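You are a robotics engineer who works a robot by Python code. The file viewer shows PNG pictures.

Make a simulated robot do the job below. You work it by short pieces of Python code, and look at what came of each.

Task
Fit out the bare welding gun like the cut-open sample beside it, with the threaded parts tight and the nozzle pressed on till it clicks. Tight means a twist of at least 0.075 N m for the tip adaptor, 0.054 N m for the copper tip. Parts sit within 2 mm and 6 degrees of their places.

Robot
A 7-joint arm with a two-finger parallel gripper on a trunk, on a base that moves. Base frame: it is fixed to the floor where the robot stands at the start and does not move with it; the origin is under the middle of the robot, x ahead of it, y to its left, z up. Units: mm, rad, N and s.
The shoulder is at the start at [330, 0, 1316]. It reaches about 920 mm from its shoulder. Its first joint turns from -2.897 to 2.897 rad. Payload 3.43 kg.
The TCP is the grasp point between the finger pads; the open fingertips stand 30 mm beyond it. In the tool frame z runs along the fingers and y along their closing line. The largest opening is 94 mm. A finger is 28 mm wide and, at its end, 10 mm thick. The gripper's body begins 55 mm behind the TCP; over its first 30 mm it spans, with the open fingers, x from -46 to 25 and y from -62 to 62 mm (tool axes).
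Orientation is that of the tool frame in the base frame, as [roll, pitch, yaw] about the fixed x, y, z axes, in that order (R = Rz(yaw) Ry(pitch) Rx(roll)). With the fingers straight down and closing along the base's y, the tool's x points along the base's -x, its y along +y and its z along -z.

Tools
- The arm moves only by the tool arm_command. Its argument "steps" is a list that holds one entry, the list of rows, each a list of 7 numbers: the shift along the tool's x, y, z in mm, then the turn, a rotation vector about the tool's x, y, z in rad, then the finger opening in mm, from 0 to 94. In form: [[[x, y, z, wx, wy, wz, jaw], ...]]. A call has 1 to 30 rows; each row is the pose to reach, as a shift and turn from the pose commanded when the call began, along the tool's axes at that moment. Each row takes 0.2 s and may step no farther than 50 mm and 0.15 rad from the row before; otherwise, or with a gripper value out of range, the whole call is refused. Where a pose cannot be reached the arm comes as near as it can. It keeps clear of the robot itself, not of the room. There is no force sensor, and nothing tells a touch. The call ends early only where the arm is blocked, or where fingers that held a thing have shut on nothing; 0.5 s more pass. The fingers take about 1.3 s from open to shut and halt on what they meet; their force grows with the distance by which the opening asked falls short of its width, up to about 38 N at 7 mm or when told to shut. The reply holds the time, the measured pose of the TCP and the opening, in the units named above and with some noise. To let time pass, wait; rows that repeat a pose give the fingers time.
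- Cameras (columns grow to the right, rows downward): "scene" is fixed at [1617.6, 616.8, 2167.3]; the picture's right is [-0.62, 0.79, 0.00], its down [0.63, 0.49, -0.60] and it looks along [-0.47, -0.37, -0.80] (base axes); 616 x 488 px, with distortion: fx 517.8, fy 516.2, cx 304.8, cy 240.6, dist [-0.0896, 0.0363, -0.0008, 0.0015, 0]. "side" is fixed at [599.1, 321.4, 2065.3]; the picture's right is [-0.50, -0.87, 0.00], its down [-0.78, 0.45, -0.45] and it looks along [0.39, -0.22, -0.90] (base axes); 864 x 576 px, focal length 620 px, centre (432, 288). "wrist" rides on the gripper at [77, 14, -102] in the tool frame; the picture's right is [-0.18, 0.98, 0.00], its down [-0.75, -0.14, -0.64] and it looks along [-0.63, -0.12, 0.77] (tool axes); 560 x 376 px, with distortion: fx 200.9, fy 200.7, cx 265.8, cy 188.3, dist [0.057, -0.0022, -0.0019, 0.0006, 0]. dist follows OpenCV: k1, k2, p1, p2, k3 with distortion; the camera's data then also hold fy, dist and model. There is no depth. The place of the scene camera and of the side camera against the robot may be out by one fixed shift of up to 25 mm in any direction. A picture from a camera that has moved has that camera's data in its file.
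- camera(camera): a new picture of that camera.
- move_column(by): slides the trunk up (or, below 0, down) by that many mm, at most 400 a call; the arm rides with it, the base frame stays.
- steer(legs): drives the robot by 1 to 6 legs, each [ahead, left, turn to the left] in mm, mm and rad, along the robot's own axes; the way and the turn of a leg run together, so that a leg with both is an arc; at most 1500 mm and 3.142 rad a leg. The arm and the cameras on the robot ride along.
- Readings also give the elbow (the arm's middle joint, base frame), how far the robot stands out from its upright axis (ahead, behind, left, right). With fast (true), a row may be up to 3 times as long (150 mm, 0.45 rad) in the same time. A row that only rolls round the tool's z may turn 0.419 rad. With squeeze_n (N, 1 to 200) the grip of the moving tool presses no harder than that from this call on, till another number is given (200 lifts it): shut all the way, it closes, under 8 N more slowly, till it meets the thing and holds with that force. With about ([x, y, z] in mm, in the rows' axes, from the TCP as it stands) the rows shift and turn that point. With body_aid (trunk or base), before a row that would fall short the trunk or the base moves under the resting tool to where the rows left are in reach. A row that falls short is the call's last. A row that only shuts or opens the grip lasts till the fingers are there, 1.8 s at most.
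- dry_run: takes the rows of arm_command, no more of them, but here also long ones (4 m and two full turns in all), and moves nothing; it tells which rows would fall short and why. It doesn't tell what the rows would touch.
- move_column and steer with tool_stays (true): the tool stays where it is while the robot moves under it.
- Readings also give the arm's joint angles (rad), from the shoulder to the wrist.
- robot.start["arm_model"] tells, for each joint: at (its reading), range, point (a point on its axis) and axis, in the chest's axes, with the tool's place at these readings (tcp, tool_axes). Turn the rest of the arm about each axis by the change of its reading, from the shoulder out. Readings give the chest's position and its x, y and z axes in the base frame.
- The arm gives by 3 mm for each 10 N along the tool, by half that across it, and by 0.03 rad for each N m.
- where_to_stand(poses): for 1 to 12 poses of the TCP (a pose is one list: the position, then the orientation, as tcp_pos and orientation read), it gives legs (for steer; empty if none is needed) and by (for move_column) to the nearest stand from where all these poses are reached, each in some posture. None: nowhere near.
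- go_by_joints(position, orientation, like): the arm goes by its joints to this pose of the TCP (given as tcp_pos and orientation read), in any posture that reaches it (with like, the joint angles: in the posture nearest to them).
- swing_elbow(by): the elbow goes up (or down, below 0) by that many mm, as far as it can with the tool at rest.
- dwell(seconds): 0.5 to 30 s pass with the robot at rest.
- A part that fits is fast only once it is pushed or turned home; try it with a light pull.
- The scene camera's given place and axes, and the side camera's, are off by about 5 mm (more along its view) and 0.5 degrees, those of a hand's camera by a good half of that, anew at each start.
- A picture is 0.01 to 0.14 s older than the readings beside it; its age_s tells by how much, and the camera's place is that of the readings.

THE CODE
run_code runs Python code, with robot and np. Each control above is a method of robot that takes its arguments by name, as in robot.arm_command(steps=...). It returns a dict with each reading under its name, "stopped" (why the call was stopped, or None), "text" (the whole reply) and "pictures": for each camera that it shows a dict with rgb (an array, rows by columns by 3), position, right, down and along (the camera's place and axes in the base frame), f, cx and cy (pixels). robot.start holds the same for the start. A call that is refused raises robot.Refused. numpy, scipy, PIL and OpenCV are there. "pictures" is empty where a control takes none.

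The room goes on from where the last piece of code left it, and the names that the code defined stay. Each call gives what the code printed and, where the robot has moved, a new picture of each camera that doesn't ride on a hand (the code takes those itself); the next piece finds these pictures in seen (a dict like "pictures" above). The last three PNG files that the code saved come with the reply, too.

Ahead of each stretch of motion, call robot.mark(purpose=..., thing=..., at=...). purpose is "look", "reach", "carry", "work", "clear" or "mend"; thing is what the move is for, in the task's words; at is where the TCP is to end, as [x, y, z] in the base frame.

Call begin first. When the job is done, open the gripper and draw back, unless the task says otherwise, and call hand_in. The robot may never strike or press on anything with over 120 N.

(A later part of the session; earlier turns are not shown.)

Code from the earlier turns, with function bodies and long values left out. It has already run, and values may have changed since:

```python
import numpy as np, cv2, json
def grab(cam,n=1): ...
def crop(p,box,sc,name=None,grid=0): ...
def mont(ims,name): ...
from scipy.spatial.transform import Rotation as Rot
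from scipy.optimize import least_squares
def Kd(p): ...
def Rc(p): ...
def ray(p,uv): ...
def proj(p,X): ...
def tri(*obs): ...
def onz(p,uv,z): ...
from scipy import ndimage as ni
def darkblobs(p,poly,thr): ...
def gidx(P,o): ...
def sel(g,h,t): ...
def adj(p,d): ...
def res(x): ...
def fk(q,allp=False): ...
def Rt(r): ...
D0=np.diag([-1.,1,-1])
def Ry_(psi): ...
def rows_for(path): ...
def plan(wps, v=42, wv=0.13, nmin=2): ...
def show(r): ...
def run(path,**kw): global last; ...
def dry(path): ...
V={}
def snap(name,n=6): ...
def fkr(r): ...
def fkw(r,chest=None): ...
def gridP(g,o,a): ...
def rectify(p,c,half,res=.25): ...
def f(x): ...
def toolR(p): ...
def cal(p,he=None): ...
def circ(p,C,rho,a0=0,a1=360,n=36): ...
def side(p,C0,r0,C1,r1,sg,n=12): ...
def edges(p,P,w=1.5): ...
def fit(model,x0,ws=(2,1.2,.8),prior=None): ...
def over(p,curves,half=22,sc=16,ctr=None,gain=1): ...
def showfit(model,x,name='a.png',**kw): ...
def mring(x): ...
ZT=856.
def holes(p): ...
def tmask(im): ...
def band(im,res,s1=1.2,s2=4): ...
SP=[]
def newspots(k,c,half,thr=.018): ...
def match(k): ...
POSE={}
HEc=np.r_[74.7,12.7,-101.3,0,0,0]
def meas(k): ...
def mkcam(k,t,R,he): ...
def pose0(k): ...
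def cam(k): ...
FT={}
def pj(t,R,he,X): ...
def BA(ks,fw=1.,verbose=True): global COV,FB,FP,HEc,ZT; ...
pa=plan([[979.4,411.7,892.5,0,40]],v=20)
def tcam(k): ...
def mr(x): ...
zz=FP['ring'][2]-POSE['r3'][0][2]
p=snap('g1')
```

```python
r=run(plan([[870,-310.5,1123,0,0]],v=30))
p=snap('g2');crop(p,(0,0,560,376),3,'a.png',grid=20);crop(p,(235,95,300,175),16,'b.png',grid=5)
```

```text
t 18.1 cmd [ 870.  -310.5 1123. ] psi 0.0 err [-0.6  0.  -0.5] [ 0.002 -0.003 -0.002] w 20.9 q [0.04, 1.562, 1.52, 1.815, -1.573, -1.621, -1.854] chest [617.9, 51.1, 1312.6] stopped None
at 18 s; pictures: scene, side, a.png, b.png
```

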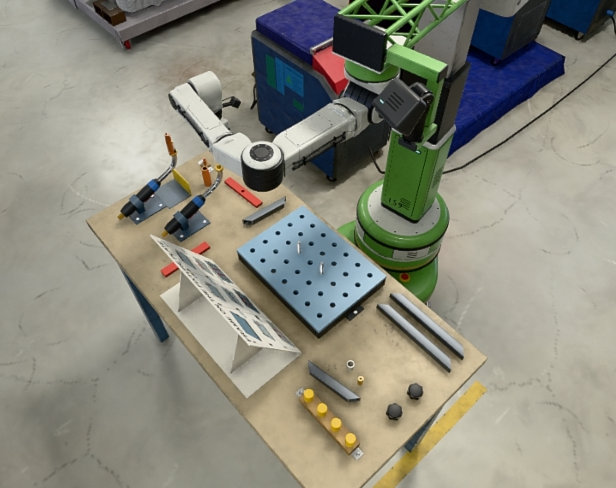

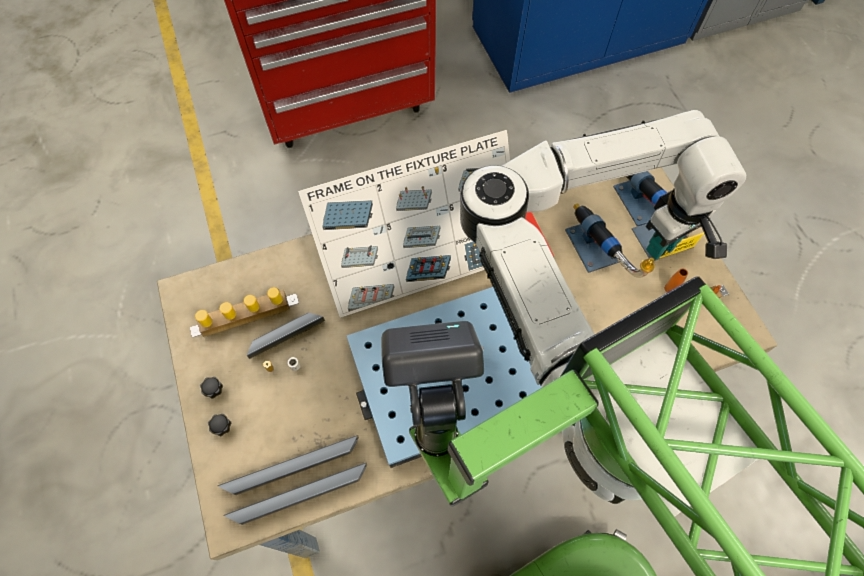

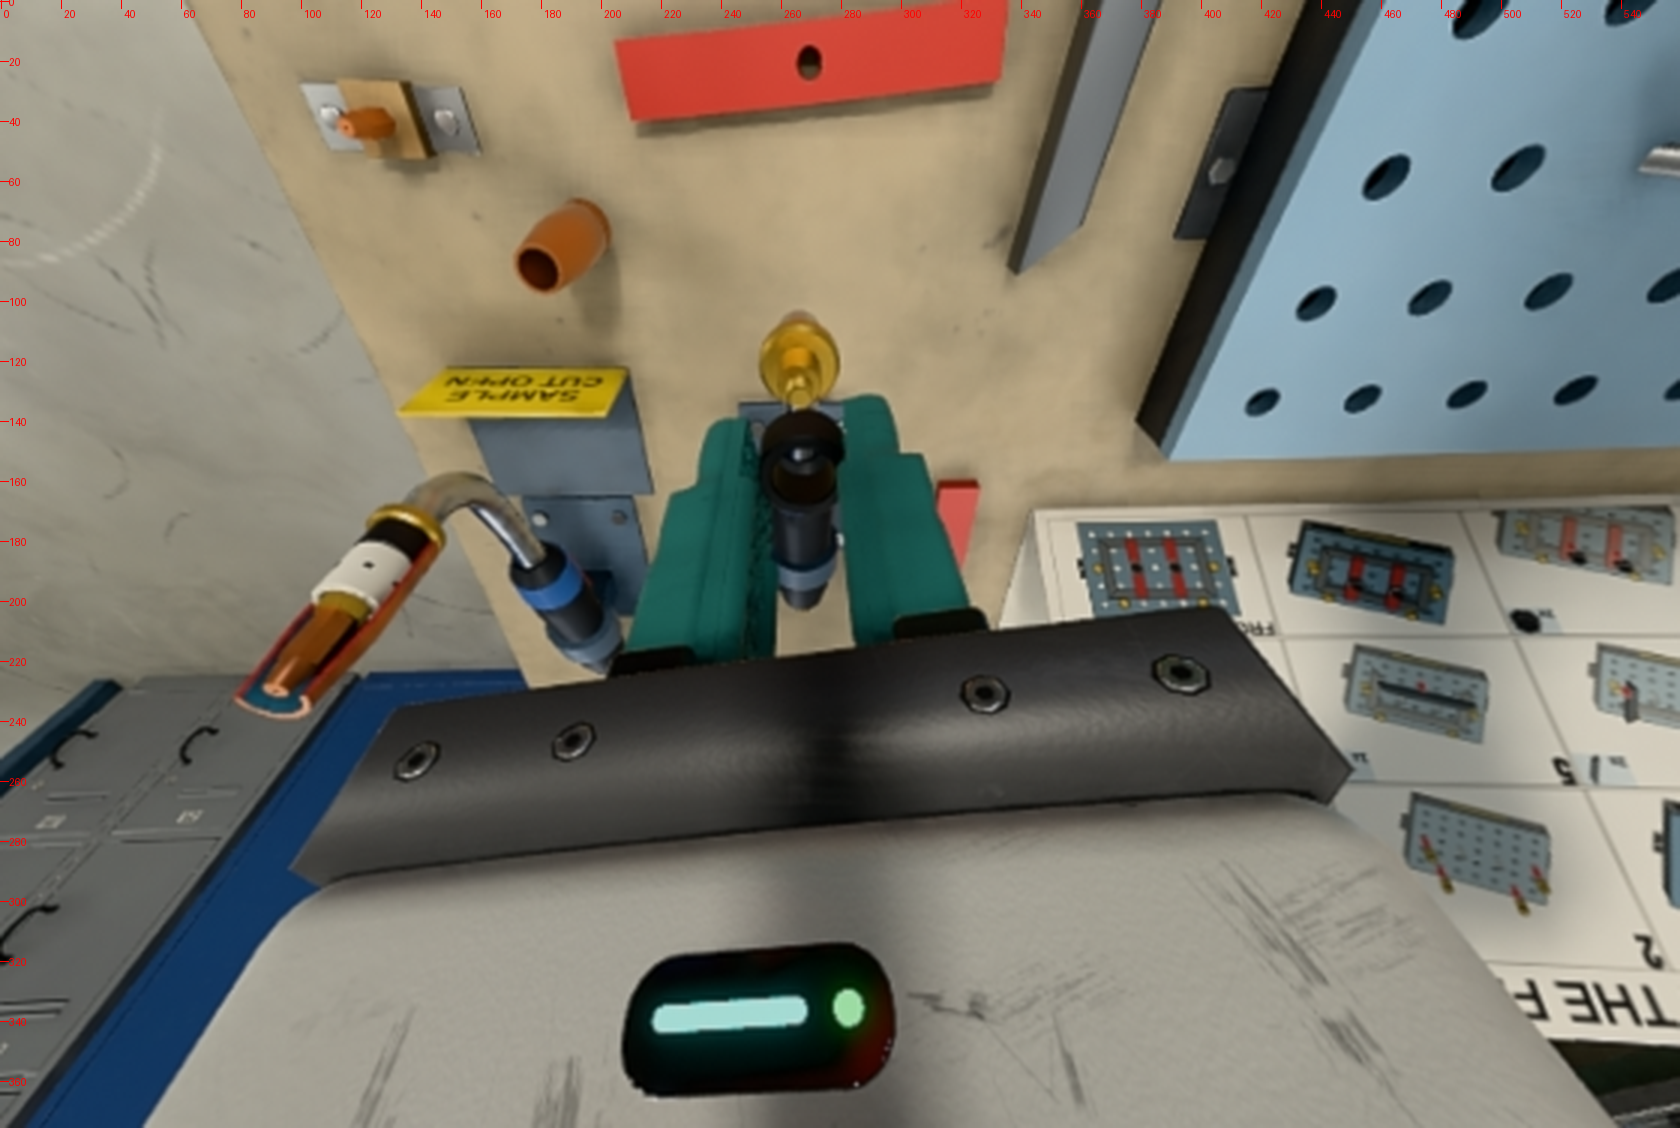

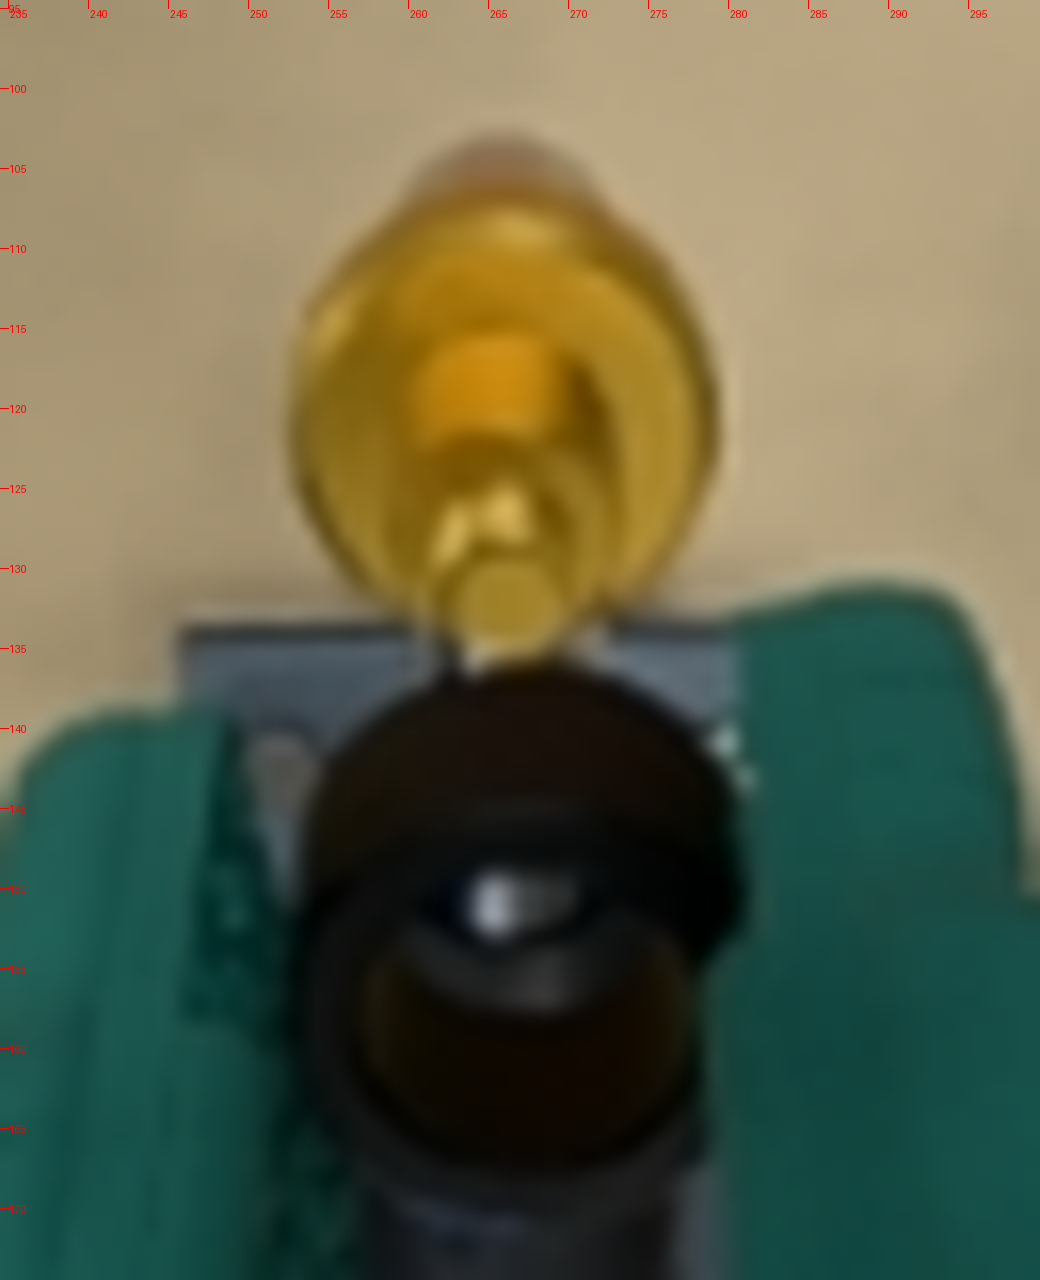

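```python
LM={}
def addlm(n,k,uv,z,half=7): LM[n]=(k,np.array(uv,float),z,half);FT[n]={k:np.array(uv,float)}
def matchlm(k,thr=.93,rs=5):
    p=cam(k);got=[]
    for n,(k0,uv,z,h) in LM.items():
        if k==k0: continue
        FT[n].pop(k,None);q=cam(k0);P=onz(q,uv,FP[n][2] if n in FP else z);d=P-p['position']
        if d@p['along']<.5*np.linalg.norm(d) or np.linalg.norm(d)>600: continue
        u=proj(p,circ(p,P,h*1.4))
        if u.min()<0 or u[:,0].max()>559 or u[:,1].max()>375:continue
        res=.4;A=rectify(q,P,h,res)[0].astype(np.float32);B=rectify(p,P,h+rs*.8,res)[0].astype(np.float32)
        c=cv2.matchTemplate(B,A,cv2.TM_CCOEFF_NORMED);i,j=np.unravel_index(c.argmax(),c.shape);m=(len(c)-1)//2
        if c.max()<thr or min(i,j)<1 or max(i,j)>2*m-1:continue
        sub=lambda a,b,c:(a-c)/(2*(a-2*b+c))
        FT[n][k]=proj(p,P+[(j-m+sub(*c[i,j-1:j+2]))*res,(i-m+sub(*c[i-1:i+2,j]))*res,0])[0];got.append(n)
    return got
for n,uv,z in [('red1',(204.3,13.3),870),('red2',(210,39.7),870),('red3',(333,25.5),870),('tp1',(99.7,27),860),('tp2',(160,51),860),('tp3',(153.5,28.5),860),('sp1',(217.5,163.7),860),('sp2',(210,164.5),862),('sg1',(131.7,137.5),905),('sg2',(201.5,138.3),905),('tab',(391,79.3),862),('red4',(325.7,162),870),('bd',(343.3,169.3),866)]: addlm(n,'g2',uv,z,8)
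addlm('gp1','g1',(258.3,130),862,8);addlm('gp2','g1',(167,13.3),870,8);LM.pop('gp2');FT.pop('gp2')
def circfeat(n,k,C,rho,a0=0,a1=360):
    import io,contextlib
    p=cam(k)
    with contextlib.redirect_stdout(io.StringIO()): x=fit(lambda x:[(p,circ(p,np.r_[x[:2],C[2]],x[2],a0,a1))],[*C[:2],rho])
    FT.setdefault(n,{})[k]=proj(p,np.r_[x[:2],C[2]])[0];return x
def darkdot(n,k,uv,R=2.6):
    g=V[k]['rgb'].astype(float).mean(2);uv=np.array(uv,float)
    for it in range(4):
        s=np.arange(-R,R+.01,.1);X,Y=np.meshgrid(s,s);I=ni.map_coordinates(g,[Y+uv[1],X+uv[0]],order=3);m=np.hypot(X,Y)<R
        w=np.clip((np.median(I[m])*.65+I[m].min()*.35)-I,0,None)*m;uv+=[(w*X).sum()/w.sum(),(w*Y).sum()/w.sum()]
    FT.setdefault(n,{})[k]=uv;return uv
for k,uv in(('w1',(116.5,182.5)),('g1',(79.5,178.5)),('g2',(122.3,188))): darkdot('sh',k,uv);print(circfeat('noz',k,[845,-423,934],7.5),matchlm(k))
V['g2']['holes']=holes(cam('g2'));print(match('g2'));BA(list(V),verbose=False)
for k in('w1','g1','g2'): matchlm(k);match(k)
BA(list(V))
vs=[cam('g1'),cam('g2')]
def mneck(x):
    o=[]
    for p in vs:
        C=np.array(x[:3]);B=C-[0,0,x[4]];T=C+[0,0,x[5]]
        o+=[(p,circ(p,C,x[3],95,140,8)),(p,circ(p,C,x[3],220,265,8)),(p,circ(p,B,x[3],-85,85,24)),(p,circ(p,T,x[6],120,240,10))]
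    o+=[(p,circ(p,T,x[6],-90,90,10))]
    return o
xn=fit(mneck,[870.4,-311,1031,13.3,4,22,3.3]);showfit(mneck,xn)
```

```text
[ 846.964 -423.661    8.188] ['red1', 'red3', 'tp2', 'sg2', 'tab', 'red4', 'gp1']
[ 847.181 -423.239    8.394] ['red1', 'red2', 'red3', 'tp1', 'tp2', 'sp1', 'sp2', 'sg2', 'tab']
[ 846.989 -422.714    8.321] []
20
rms 0.71 HE [  74.619   12.468 -100.733] [-0.067 -2.926 -0.326] sd [0.603 0.2   1.032] grid [792.194 -44.192 907.97   -0.174] ZT 857.79 1.12 FB [ 0.475  0.858 -0.297] [ 0.727 13.827]
ring [980.48 411.44 871.36]
red1 [ 781.94 -377.19  865.79]
red2 [ 808.46 -379.79  866.41]
red3 [ 825.62 -211.43  866.98]
tp1 [ 772.57 -524.98  857.21]
tp2 [ 808.98 -458.89  858.56]
sp1 [1008.2  -442.36  861.71]
sp2 [1010.74 -461.31  855.96]
sg2 [ 925.18 -430.31  913.83]
tab [ 911.61 -117.21  859.18]
red4 [1043.96 -217.41  865.89]
gp1 [ 965.57 -288.27  865.55]
sh [ 905.75 -474.92 1054.52]
noz [ 846.92 -422.99  934.57]
rms 0.89 HE [  74.625   12.462 -100.732] [-0.087 -2.961 -0.374] sd [0.603 0.2   1.032] grid [792.195 -44.184 907.971  -0.174] ZT 858.0 1.12 FB [ 0.475  0.854 -0.299] [ 0.727 13.828]
w1 42 [ 804.47 -184.97 1240.9 ] [[-0.1, -0.6, -0.8], [-0.3, -0.4, -0.2], [-0.8, -1.4, 0.4]] vs cmd [0.1 0.2 0.5]
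r1 20 [ 969.6   369.96 1001.35] [[-0.9, 0.0, 0.5], [0.2, 0.1, 0.9], [-0.4, -1.5, 0.2]] vs cmd [ 1.6 -0.   1.4]
w0 0 [ 517.29 -234.85 1240.97] [[-0.1, 0.5, -0.3], [-0.3, -0.2, -0.1], [-0.0, -1.1, 0.7]] vs cmd 
r2 13 [981.66 412.   919.53] [[0.3, -0.1, 0.2], [-0.6, 0.1, -0.9], [-0.8, -1.2, 0.2]] vs cmd [ 1.2 -0.4 -0.5]
r3 9 [980.75 411.47 893.88] [[0.7, 0.1, 0.9], [0.5, 0.9, -0.3], [-0.4, -1.3, -0.4]] vs cmd [ 1.3 -0.2  1.4]
g1 49 [ 878.1  -255.37 1140.58] [[0.1, -0.5, 1.1], [0.4, 1.1, 0.5], [-0.3, 0.8, 0.5]] vs cmd [ 0.1 -0.4  0.6]
g2 42 [ 869.22 -310.15 1122.98] [[0.2, -0.3, -0.5], [-0.1, -0.1, -1.0], [-0.7, 0.5, 0.5]] vs cmd [-0.8  0.3 -0. ]
ring [980.39 411.43 871.54]
red1 [ 781.96 -377.19  865.73]
red2 [ 808.48 -379.81  866.3 ]
red3 [ 825.63 -211.42  866.95]
tp1 [ 772.57 -525.16  856.91]
tp2 [ 808.97 -458.78  858.75]
sp1 [1008.26 -442.37  861.61]
sp2 [1010.84 -461.35  855.82]
sg2 [ 925.11 -430.17  914.14]
tab [ 911.66 -117.16  859.08]
red4 [1044.04 -217.37  865.83]
gp1 [ 965.68 -288.28  865.33]
sh [ 905.77 -474.9  1054.51]
noz [ 846.95 -423.    934.51]
fit [ 872.76 -312.15 1025.85   13.5     4.77   23.6     3.56] rms 0.205 100
at 18 s; pictures: a.png
```

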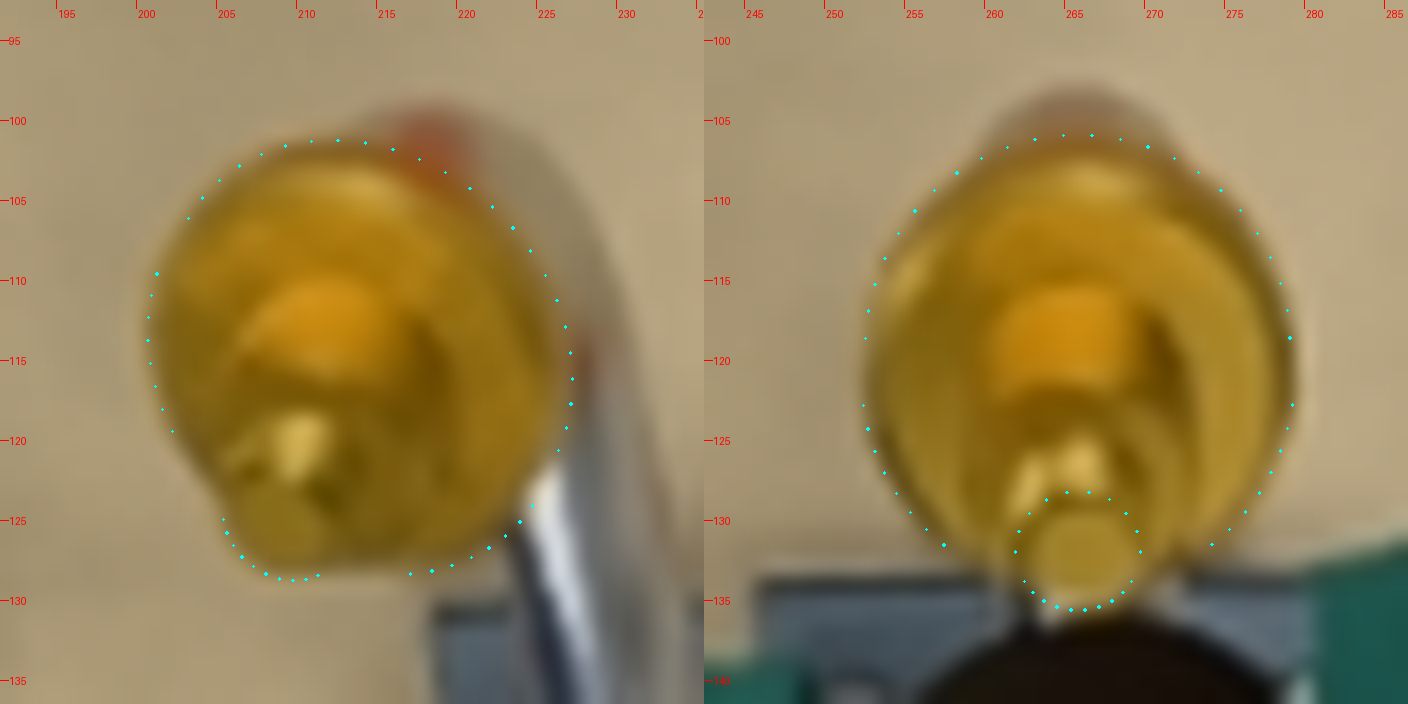

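```python
for n in('sp2',): LM.pop(n);FT.pop(n)
g1,g2,w1=cam('g1'),cam('g2'),cam('w1')
print(tri((g1,(208.9,125.2)),(g2,(266.0,132.4))))
print(proj(g1,circ(g1,np.array(xn[:3]),13,90,90,1)))
def mneck(x):
    C=np.array(x[:3]);B=C-[0,0,x[4]];T=C+[0,0,x[5]];r=x[3]
    return [(g1,circ(g1,C,r,-115,-90,6)),(g1,circ(g1,B,r,-90,-20,16)),(g1,circ(g1,C,r,130,150,6)),(g1,circ(g1,T,x[6],170,270,8)),
            (g2,circ(g2,C,r,-135,-90,10)),(g2,circ(g2,B,r,-90,-35,12)),(g2,circ(g2,C,r,90,135,10)),(g2,circ(g2,B,r,35,90,12)),(g2,circ(g2,T,x[6],140,220,6)),
            (w1,circ(w1,C,r,-130,-90,6)),(w1,circ(w1,B,r,-90,-45,6)),(w1,circ(w1,C,r,100,135,6))]
xn=fit(mneck,[871.4,-311.6,1028.5,13.3,4,23,3.5]);showfit(mneck,xn,half=19)
def msam(x):
    o=[]
    for p in(g1,g2,w1):
        c=lambda h:np.r_[x[:2],h]
        o+=[(p,circ(p,c(x[2]),10.75,-80,20,14)),(p,circ(p,c(x[3]),x[7],-80,20,14)),(p,circ(p,c(x[4]),x[8],-80,-20,8)),(p,circ(p,c(x[4]),x[8],45,80,6)),(p,side(p,c(x[3]+3),x[7],c(x[3]+20),x[7],-1)),
            (p,circ(p,c(x[5]),x[7],-120,-70,6)),(p,circ(p,c(x[6]),x[9],110,250,10))]
    return o
xs=fit(msam,[914,-482,1029,1041,1024,1065,1098,10.5,13.4,3.2]);showfit(msam,xs,'b.png',half=45,sc=7)
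```

```text
(array([ 872.3, -311.9, 1051. ]), [np.float64(0.2), np.float64(0.2)])
[[202.177 108.935]]
fit [ 872.55 -312.05 1026.26   13.53    3.96   21.57    4.47] rms 0.204 92
fit [ 914.31 -481.93 1027.23 1044.32 1028.71 1059.74 1098.67   12.95   15.65    4.58] rms 0.248 138
at 18 s; pictures: a.png, b.png
```

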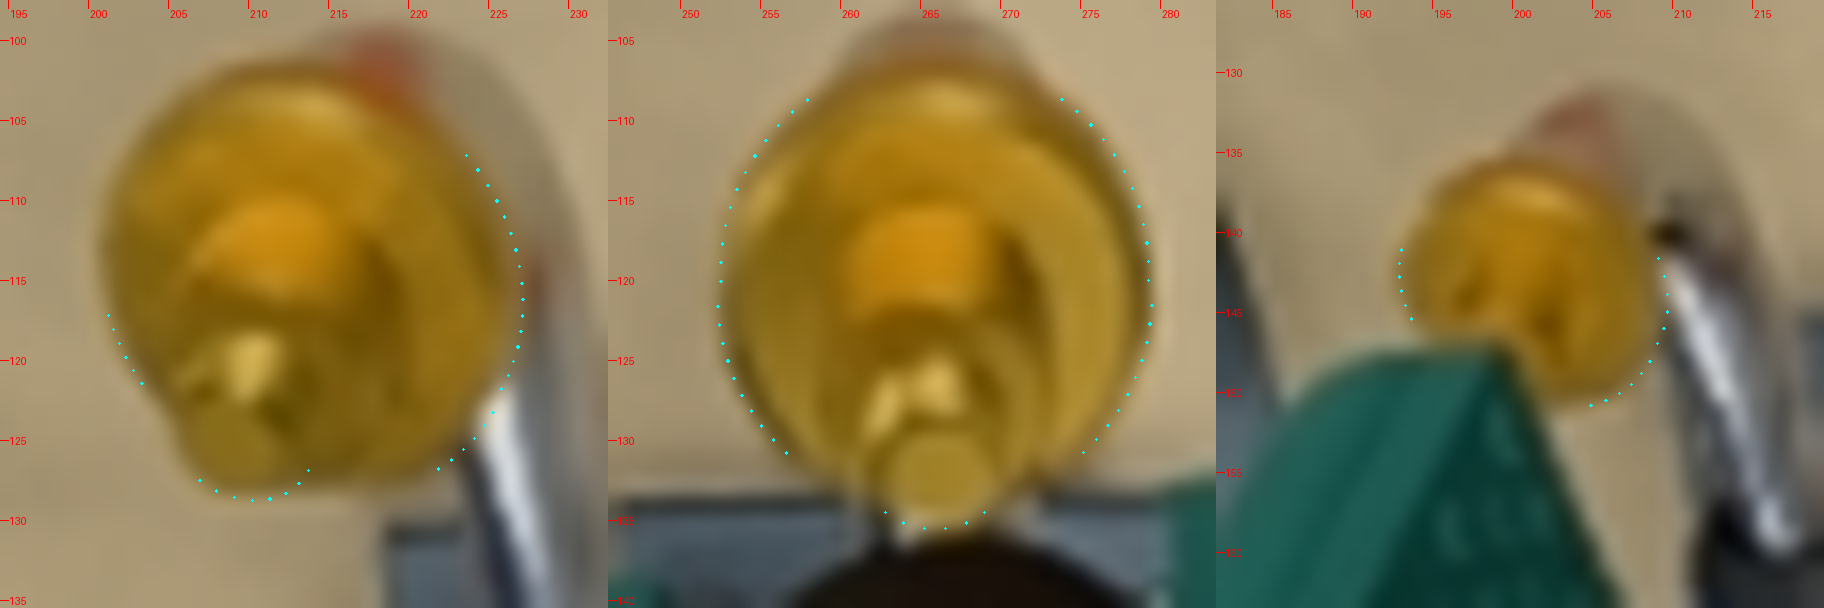

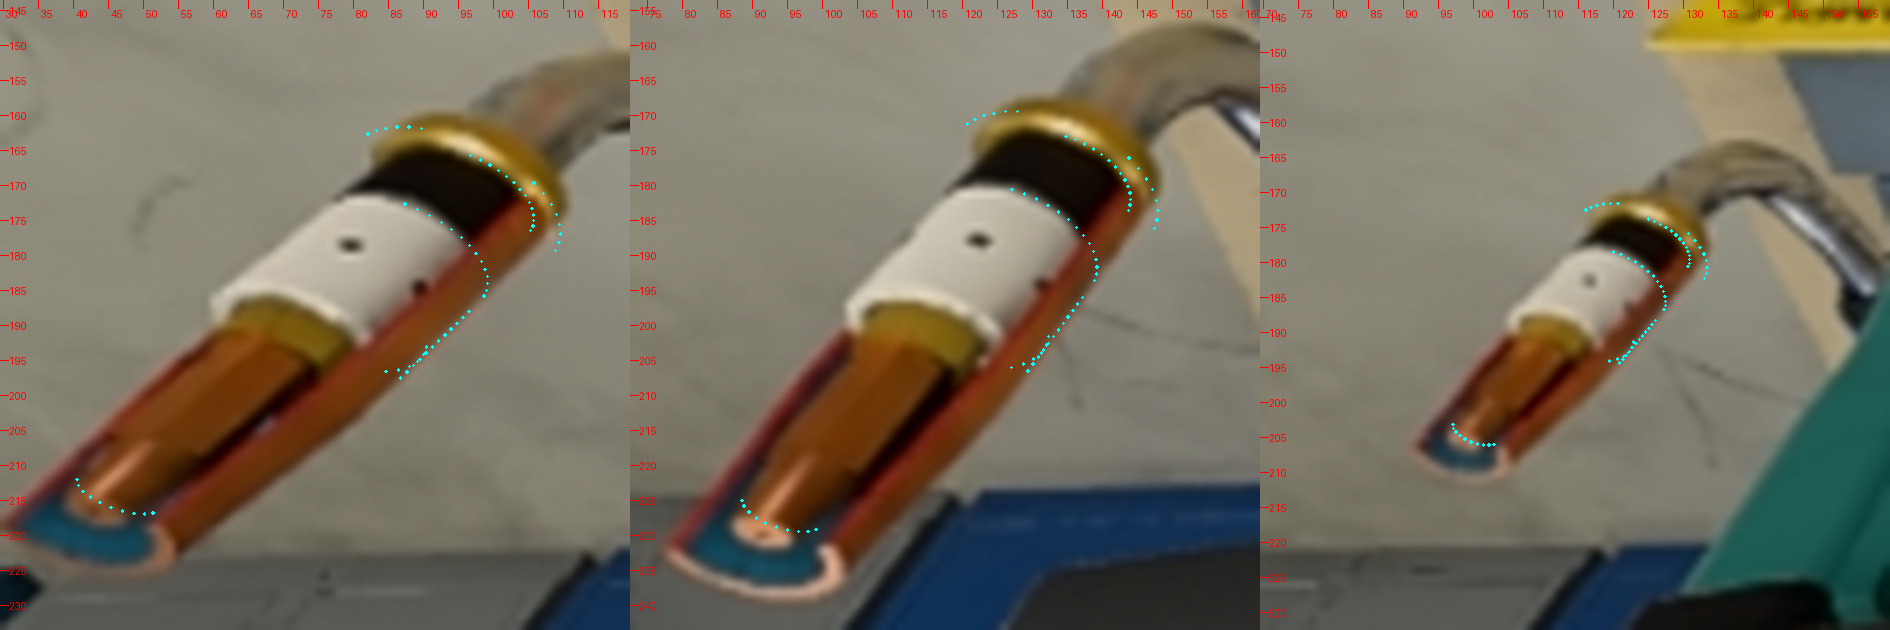

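```python
st=tri((g1,(43.2,216.3)),(g2,(91.3,229.6)),(w1,(98.5,205)));print(st)
def mneck(x):
    C=np.array(x[:3]);B=C-[0,0,x[4]];T=C+[0,0,x[5]];r=x[3]
    return [(g1,circ(g1,C,r,90,125,8)),(g1,circ(g1,B,r,20,90,16)),(g1,circ(g1,C,r,-160,-140,6)),(g1,circ(g1,T,x[6],100,200,8)),
            (g2,circ(g2,C,r,-135,-90,10)),(g2,circ(g2,B,r,-90,-35,12)),(g2,circ(g2,C,r,90,135,10)),(g2,circ(g2,B,r,35,90,12)),(g2,circ(g2,T,x[6],140,220,6)),
            (w1,circ(w1,C,r,90,130,6)),(w1,circ(w1,B,r,45,90,6)),(w1,circ(w1,C,r,-150,-110,6))]
xn=fit(mneck,[872.3,-311.9,1027,13.3,4,24,3.5]);showfit(mneck,xn,half=19)
def msam(x):
    o=[]
    for p in(g1,g2,w1):
        c=lambda h:np.r_[x[:2],h]
        o+=[(p,circ(p,c(x[2]),10.75,-25,70,14)),(p,circ(p,c(x[3]),x[7],-25,70,14)),(p,circ(p,c(x[4]),x[8],30,80,8)),(p,circ(p,c(x[4]),x[8],-80,-45,6)),(p,side(p,c(x[3]+3),x[7],c(x[3]+20),x[7],1)),
            (p,circ(p,c(x[5]),x[7],70,120,6)),(p,circ(p,c(x[6]),x[9],110,250,10))]
    return o
xs=fit(msam,[*st[0][:2],1028,1042,1023,1066,st[0][2],10.5,13.4,3.2]);showfit(msam,xs,'b.png',half=45,sc=7)
```

```text
(array([ 913. , -480.7, 1103.1]), [np.float64(0.4), np.float64(0.4), np.float64(0.7)])
fit [ 872.74 -312.09 1025.91   13.54    4.5    21.41    4.61] rms 0.16 103
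fit [ 913.56 -481.37 1027.97 1042.9  1022.01 1066.28 1103.17   10.52   13.2     2.77] rms 0.178 202
at 18 s; pictures: a.png, b.png
```

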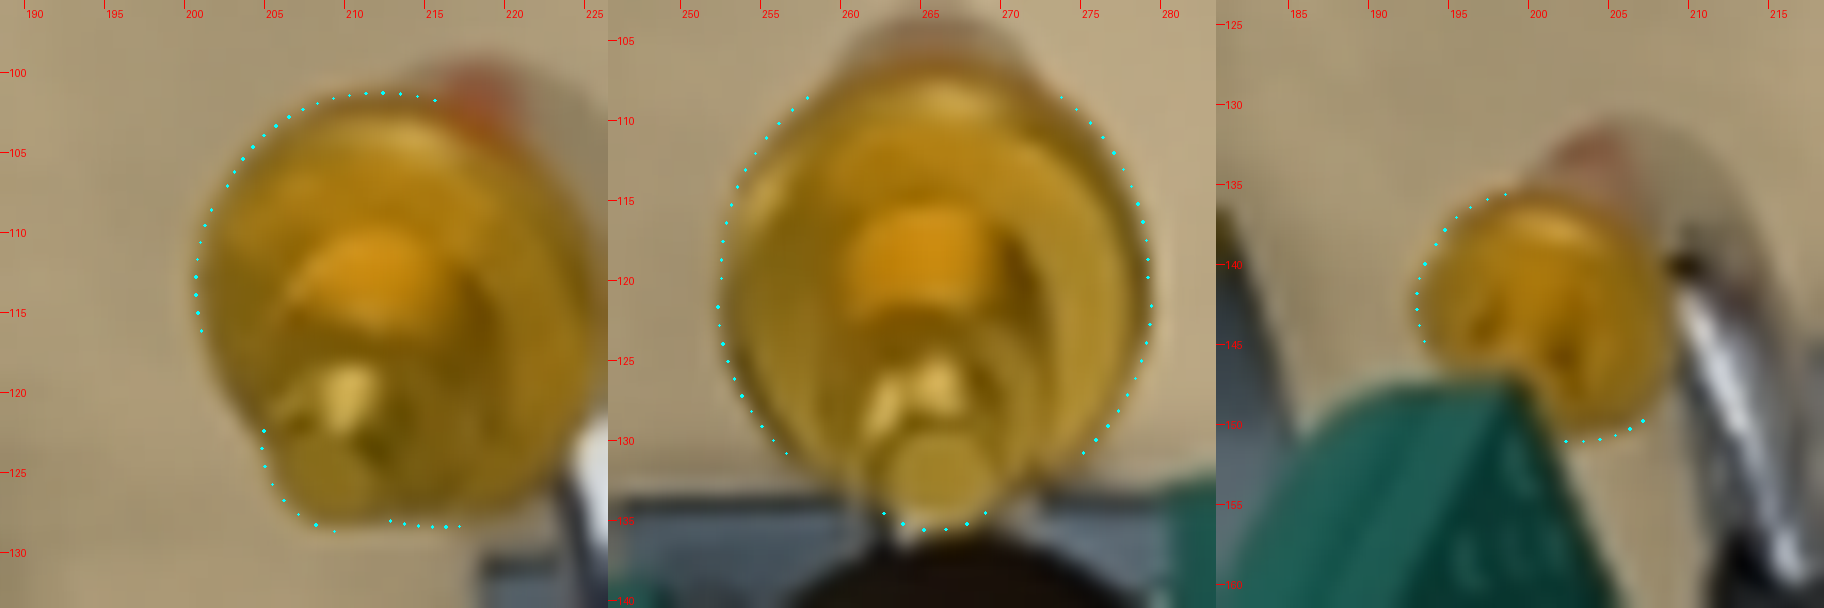

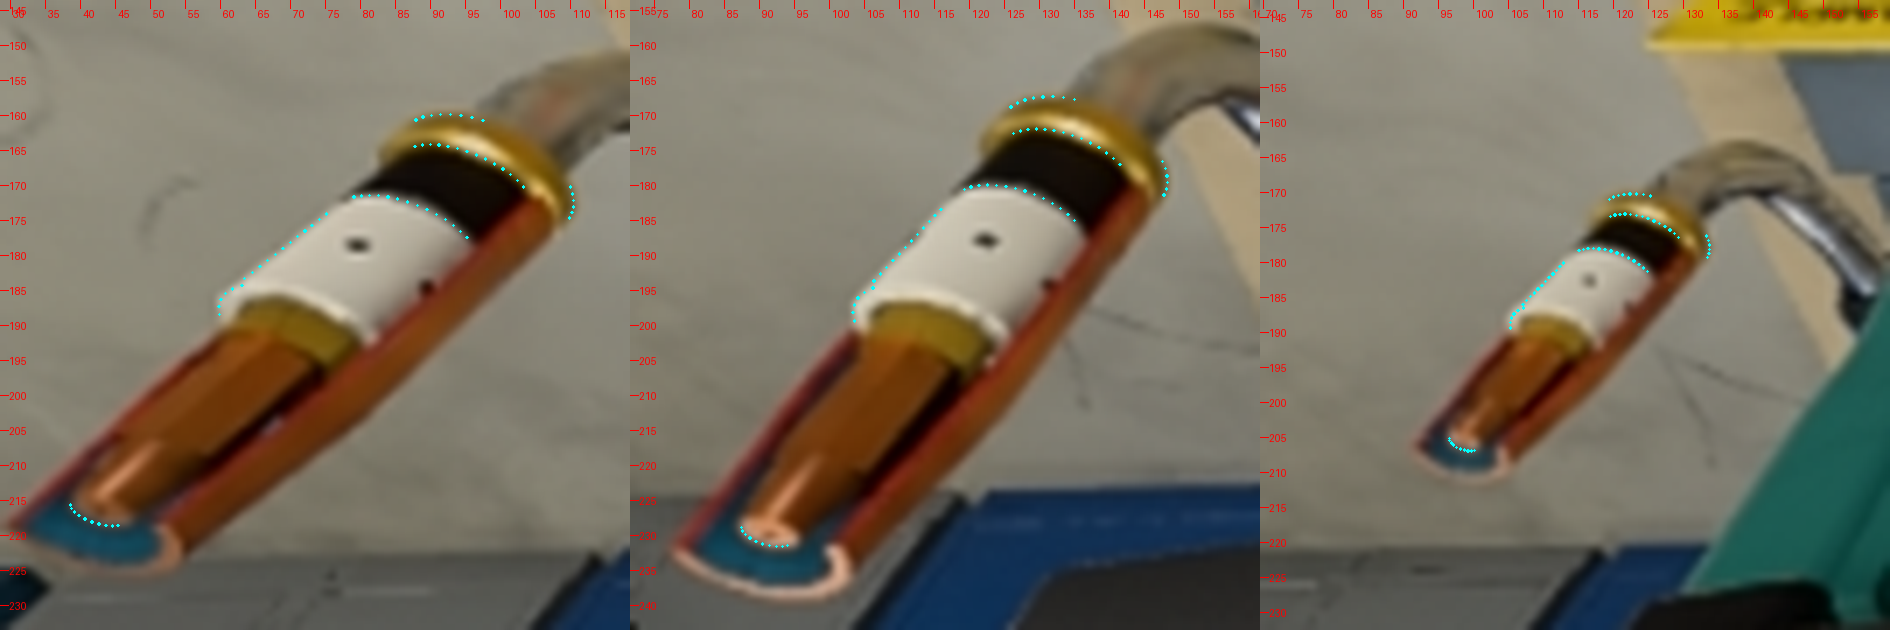

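```python
AXY=np.array([872.4,-312.0])
def loc(k,pr=True):
    POSE.pop(k,None)
    for it in range(2):
        matchlm(k);match(k);V[k]['holes']=holes(cam(k));p=cam(k)
        u=proj(p,FP['sh'])[0];FT['sh'].pop(k,None)
        if 5<u[0]<554 and 5<u[1]<370 and (FP['sh']-p['position'])@p['along']>50:
            g=p['rgb'][int(u[1])-3:int(u[1])+5,int(u[0])-3:int(u[0])+5].mean(2)
            if np.median(g)>140 and g[2:-2,2:-2].min()<.7*np.median(g): darkdot('sh',k,u)
        X=[FP[n] for n in FP if n in FT and k in FT[n]];U=[FT[n][k] for n in FP if n in FT and k in FT[n]]
        for s in SP:
            if k in s['obs'] and s['ref']!=k: X.append(onz(cam(s['ref']),s['obs'][s['ref']],ZT));U.append(s['obs'][k])
        h=V[k]['holes'];X+=list(gridP(h[:,:2],GR[:3],GR[3]));U+=list(h[:,2:]);X=np.array(X).reshape(-1,3);U=np.array(U).reshape(-1,2)
        t0,R0=pose0(k)
        f=lambda d:np.r_[d[:3]/.4,d[3:]/.001,((pj(t0+d[:3],Rot.from_rotvec(d[3:]).as_matrix()@R0,HEc,X)-U)/.18).ravel()]
        s=least_squares(f,np.zeros(6),loss='soft_l1',f_scale=1.5,x_scale='jac');d=s.x
        POSE[k]=(t0+d[:3],Rot.from_rotvec(d[3:]).as_matrix()@R0)
    t,R=POSE[k]
    if pr: print(k,'n',len(X),'rms',np.sqrt(np.mean(s.fun**2)).round(2),'tcp',t.round(2),'vs cmd',(t-V[k]['cmd']['p']).round(2),'vs read',d[:3].round(2),'tilt',(Rot.from_matrix(R@Ry_(V[k]['cmd']['psi']).T).as_rotvec()*1000).round(1))
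    return t,R
hh=V['g2']['holes'];h1=V['g1']['holes'];h0=V['w1']['holes']
GR=least_squares(lambda x:np.concatenate([(proj(c,gridP(h[:,:2],x[:3],x[3]))-h[:,2:]).ravel() for c,h in((g2,hh),(g1,h1),(w1,h0))]),[792.2,-44.2,908,-.174],x_scale='jac').x
def held(k,v): t,R=POSE[k];return t+R@D0@np.array(v)
r=run(plan([[872.5,-311.8,1083,0,0]],v=20))
p=snap('g3');loc('g3');print(held('g3',[.38,-.35,-36.7]))
crop(p,(235,105,300,185),14,'b.png',grid=5)
```

```text
t 19.3 cmd [ 872.5 -311.8 1083. ] psi 0.0 err [ 0.   0.8 -0.6] [ 0.002 -0.005 -0.002] w 20.9 q [0.037, 1.504, 1.585, 1.805, -1.501, -1.573, -1.841] chest [618.1, 50.0, 1314.1] stopped None
g3 n 33 rms 1.46 tcp [ 872.22 -311.31 1082.62] vs cmd [-0.28  0.49 -0.38] vs read [-0.17 -0.58  0.47] tilt [-1.2 -3.3 -2.3]
[ 872.714 -311.709 1045.927]
at 19 s; pictures: scene, side, b.png
```

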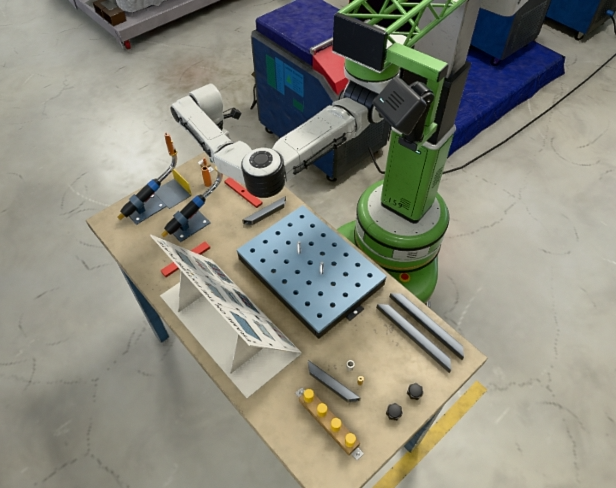

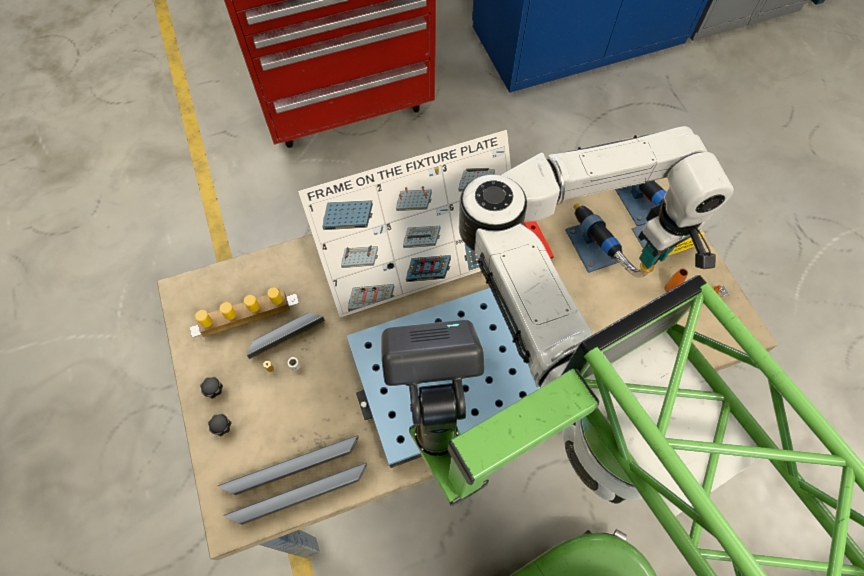

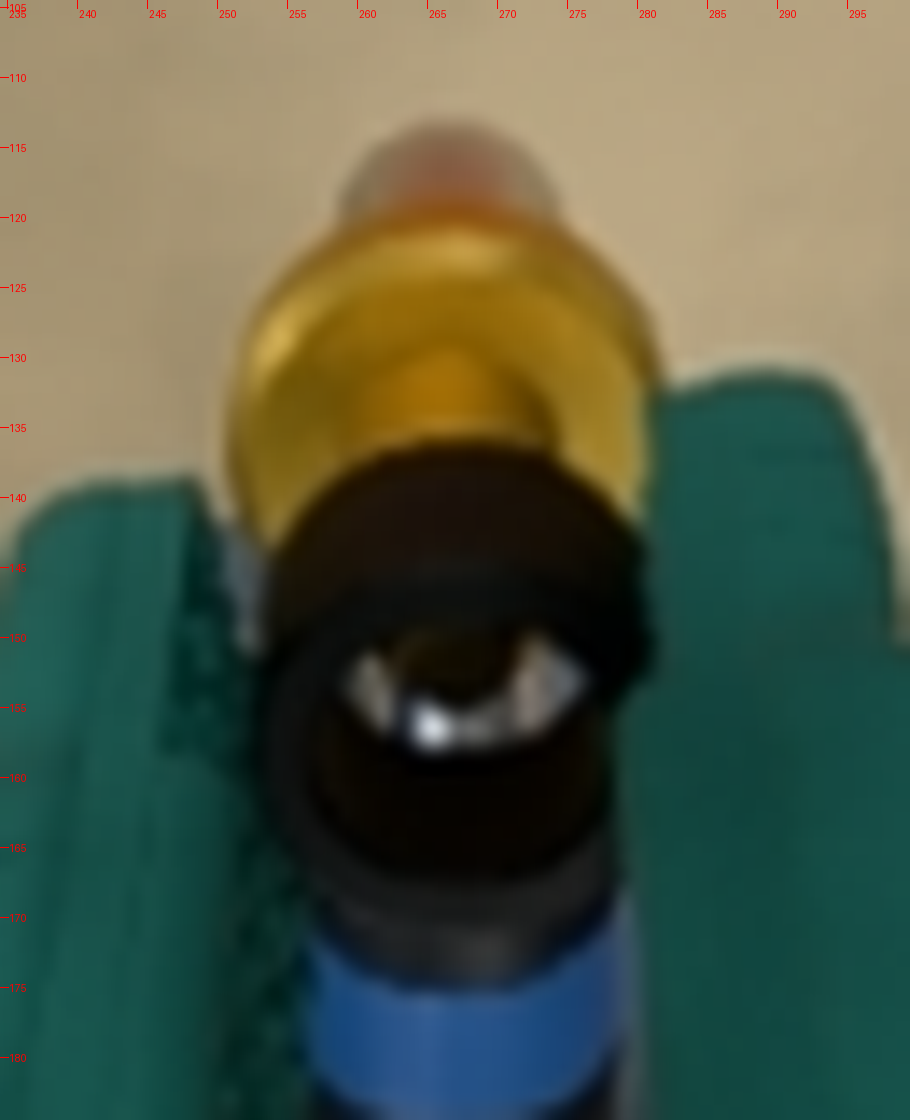

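```python
r=run(plan([[872.3,-312.1,1063.3,0,0]],v=6))
p=snap('g4');loc('g4');print(held('g4',[.38,-.35,-36.7]))
crop(p,(235,115,300,185),14,'b.png',grid=5)
```

```text
t 20.5 cmd [ 872.3 -312.1 1063.3] psi 0.0 err [0.8 1.3 0.8] [-0.001 -0.005 -0.002] w 20.9 q [0.037, 1.477, 1.609, 1.799, -1.466, -1.555, -1.838] chest [618.2, 49.9, 1314.1] stopped None
g4 n 36 rms 1.24 tcp [ 872.39 -311.59 1063.63] vs cmd [0.09 0.51 0.33] vs read [-0.48 -0.35  0.09] tilt [-2.1 -3.8 -2.3]
[ 872.913 -312.024 1026.93 ]
at 21 s; pictures: scene, side, b.png
```

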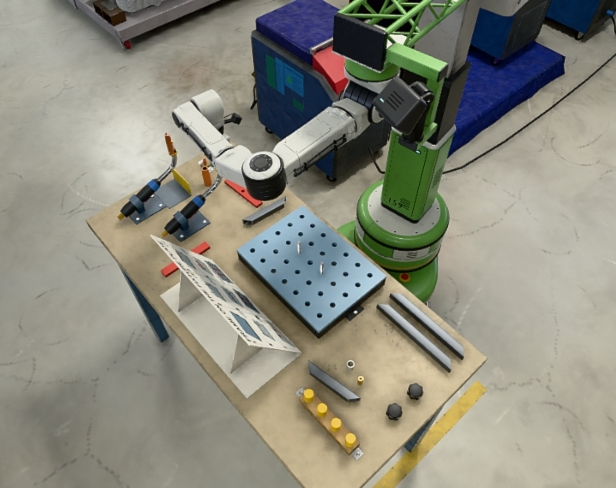

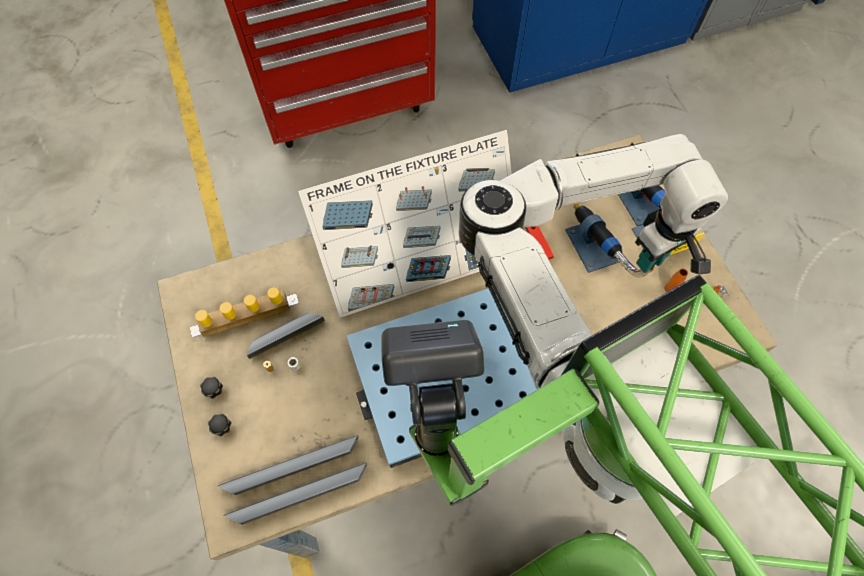

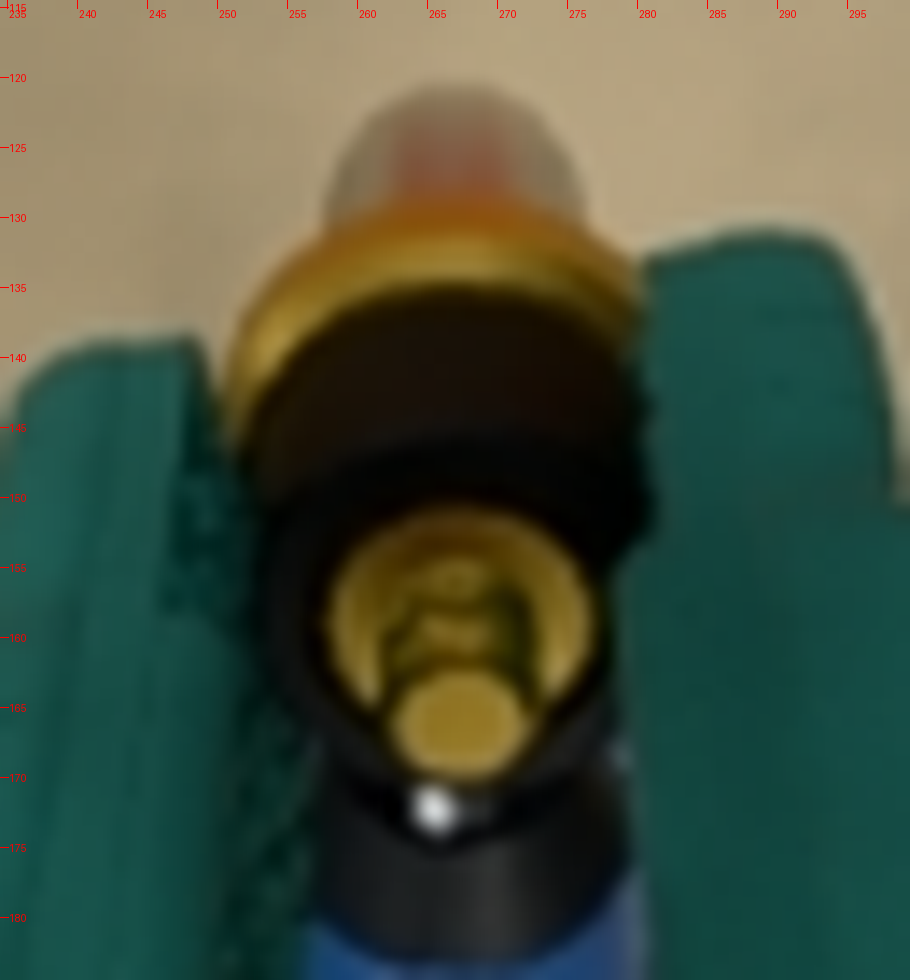

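```python
robot.mark(purpose='clear',thing='insulator ring',at=[872,-312,1110])
r=run([[872.2,-312.2,1062,0,0],[872.2,-312.2,1062,0,36]])
p=snap('g5');loc('g5');crop(p,(235,115,300,185),14,'b.png',grid=5)
robot.mark(purpose='reach',thing='tip adaptor',at=[1114,409,905])
r=run(plan([[872.2,-312,1105,0,36],[880,-265,1135,0,36],[935,50,1110,0,38],[1040,330,1020,0,40],[1075,385,975,0,40]]))
p=snap('a1');crop(p,(0,0,560,376),3,'a.png',grid=20)
```

```text
t 21.4 cmd [ 872.2 -312.2 1062. ] psi 0.0 err [ 0.3  0.6 -0.4] [-0.001 -0.005 -0.002] w 36.1 q [0.038, 1.473, 1.611, 1.798, -1.463, -1.553, -1.84] chest [618.1, 49.9, 1314.1] stopped None
g5 n 31 rms 1.74 tcp [ 871.71 -312.32 1062.1 ] vs cmd [-0.49 -0.12  0.1 ] vs read [-0.66 -0.89  0.33] tilt [-1.7 -3.6 -2.5]
t 26.3 cmd [1075.  385.  975.] psi 0.0 err [-0.2 -0.8  0.5] [-0.003 -0.002 -0.002] w 38.9 q [-1.309, 1.311, 1.576, 1.213, -1.332, -1.475, 0.086] chest [618.9, 51.0, 1316.3] stopped None
at 26 s; pictures: scene, side, b.png, a.png
```

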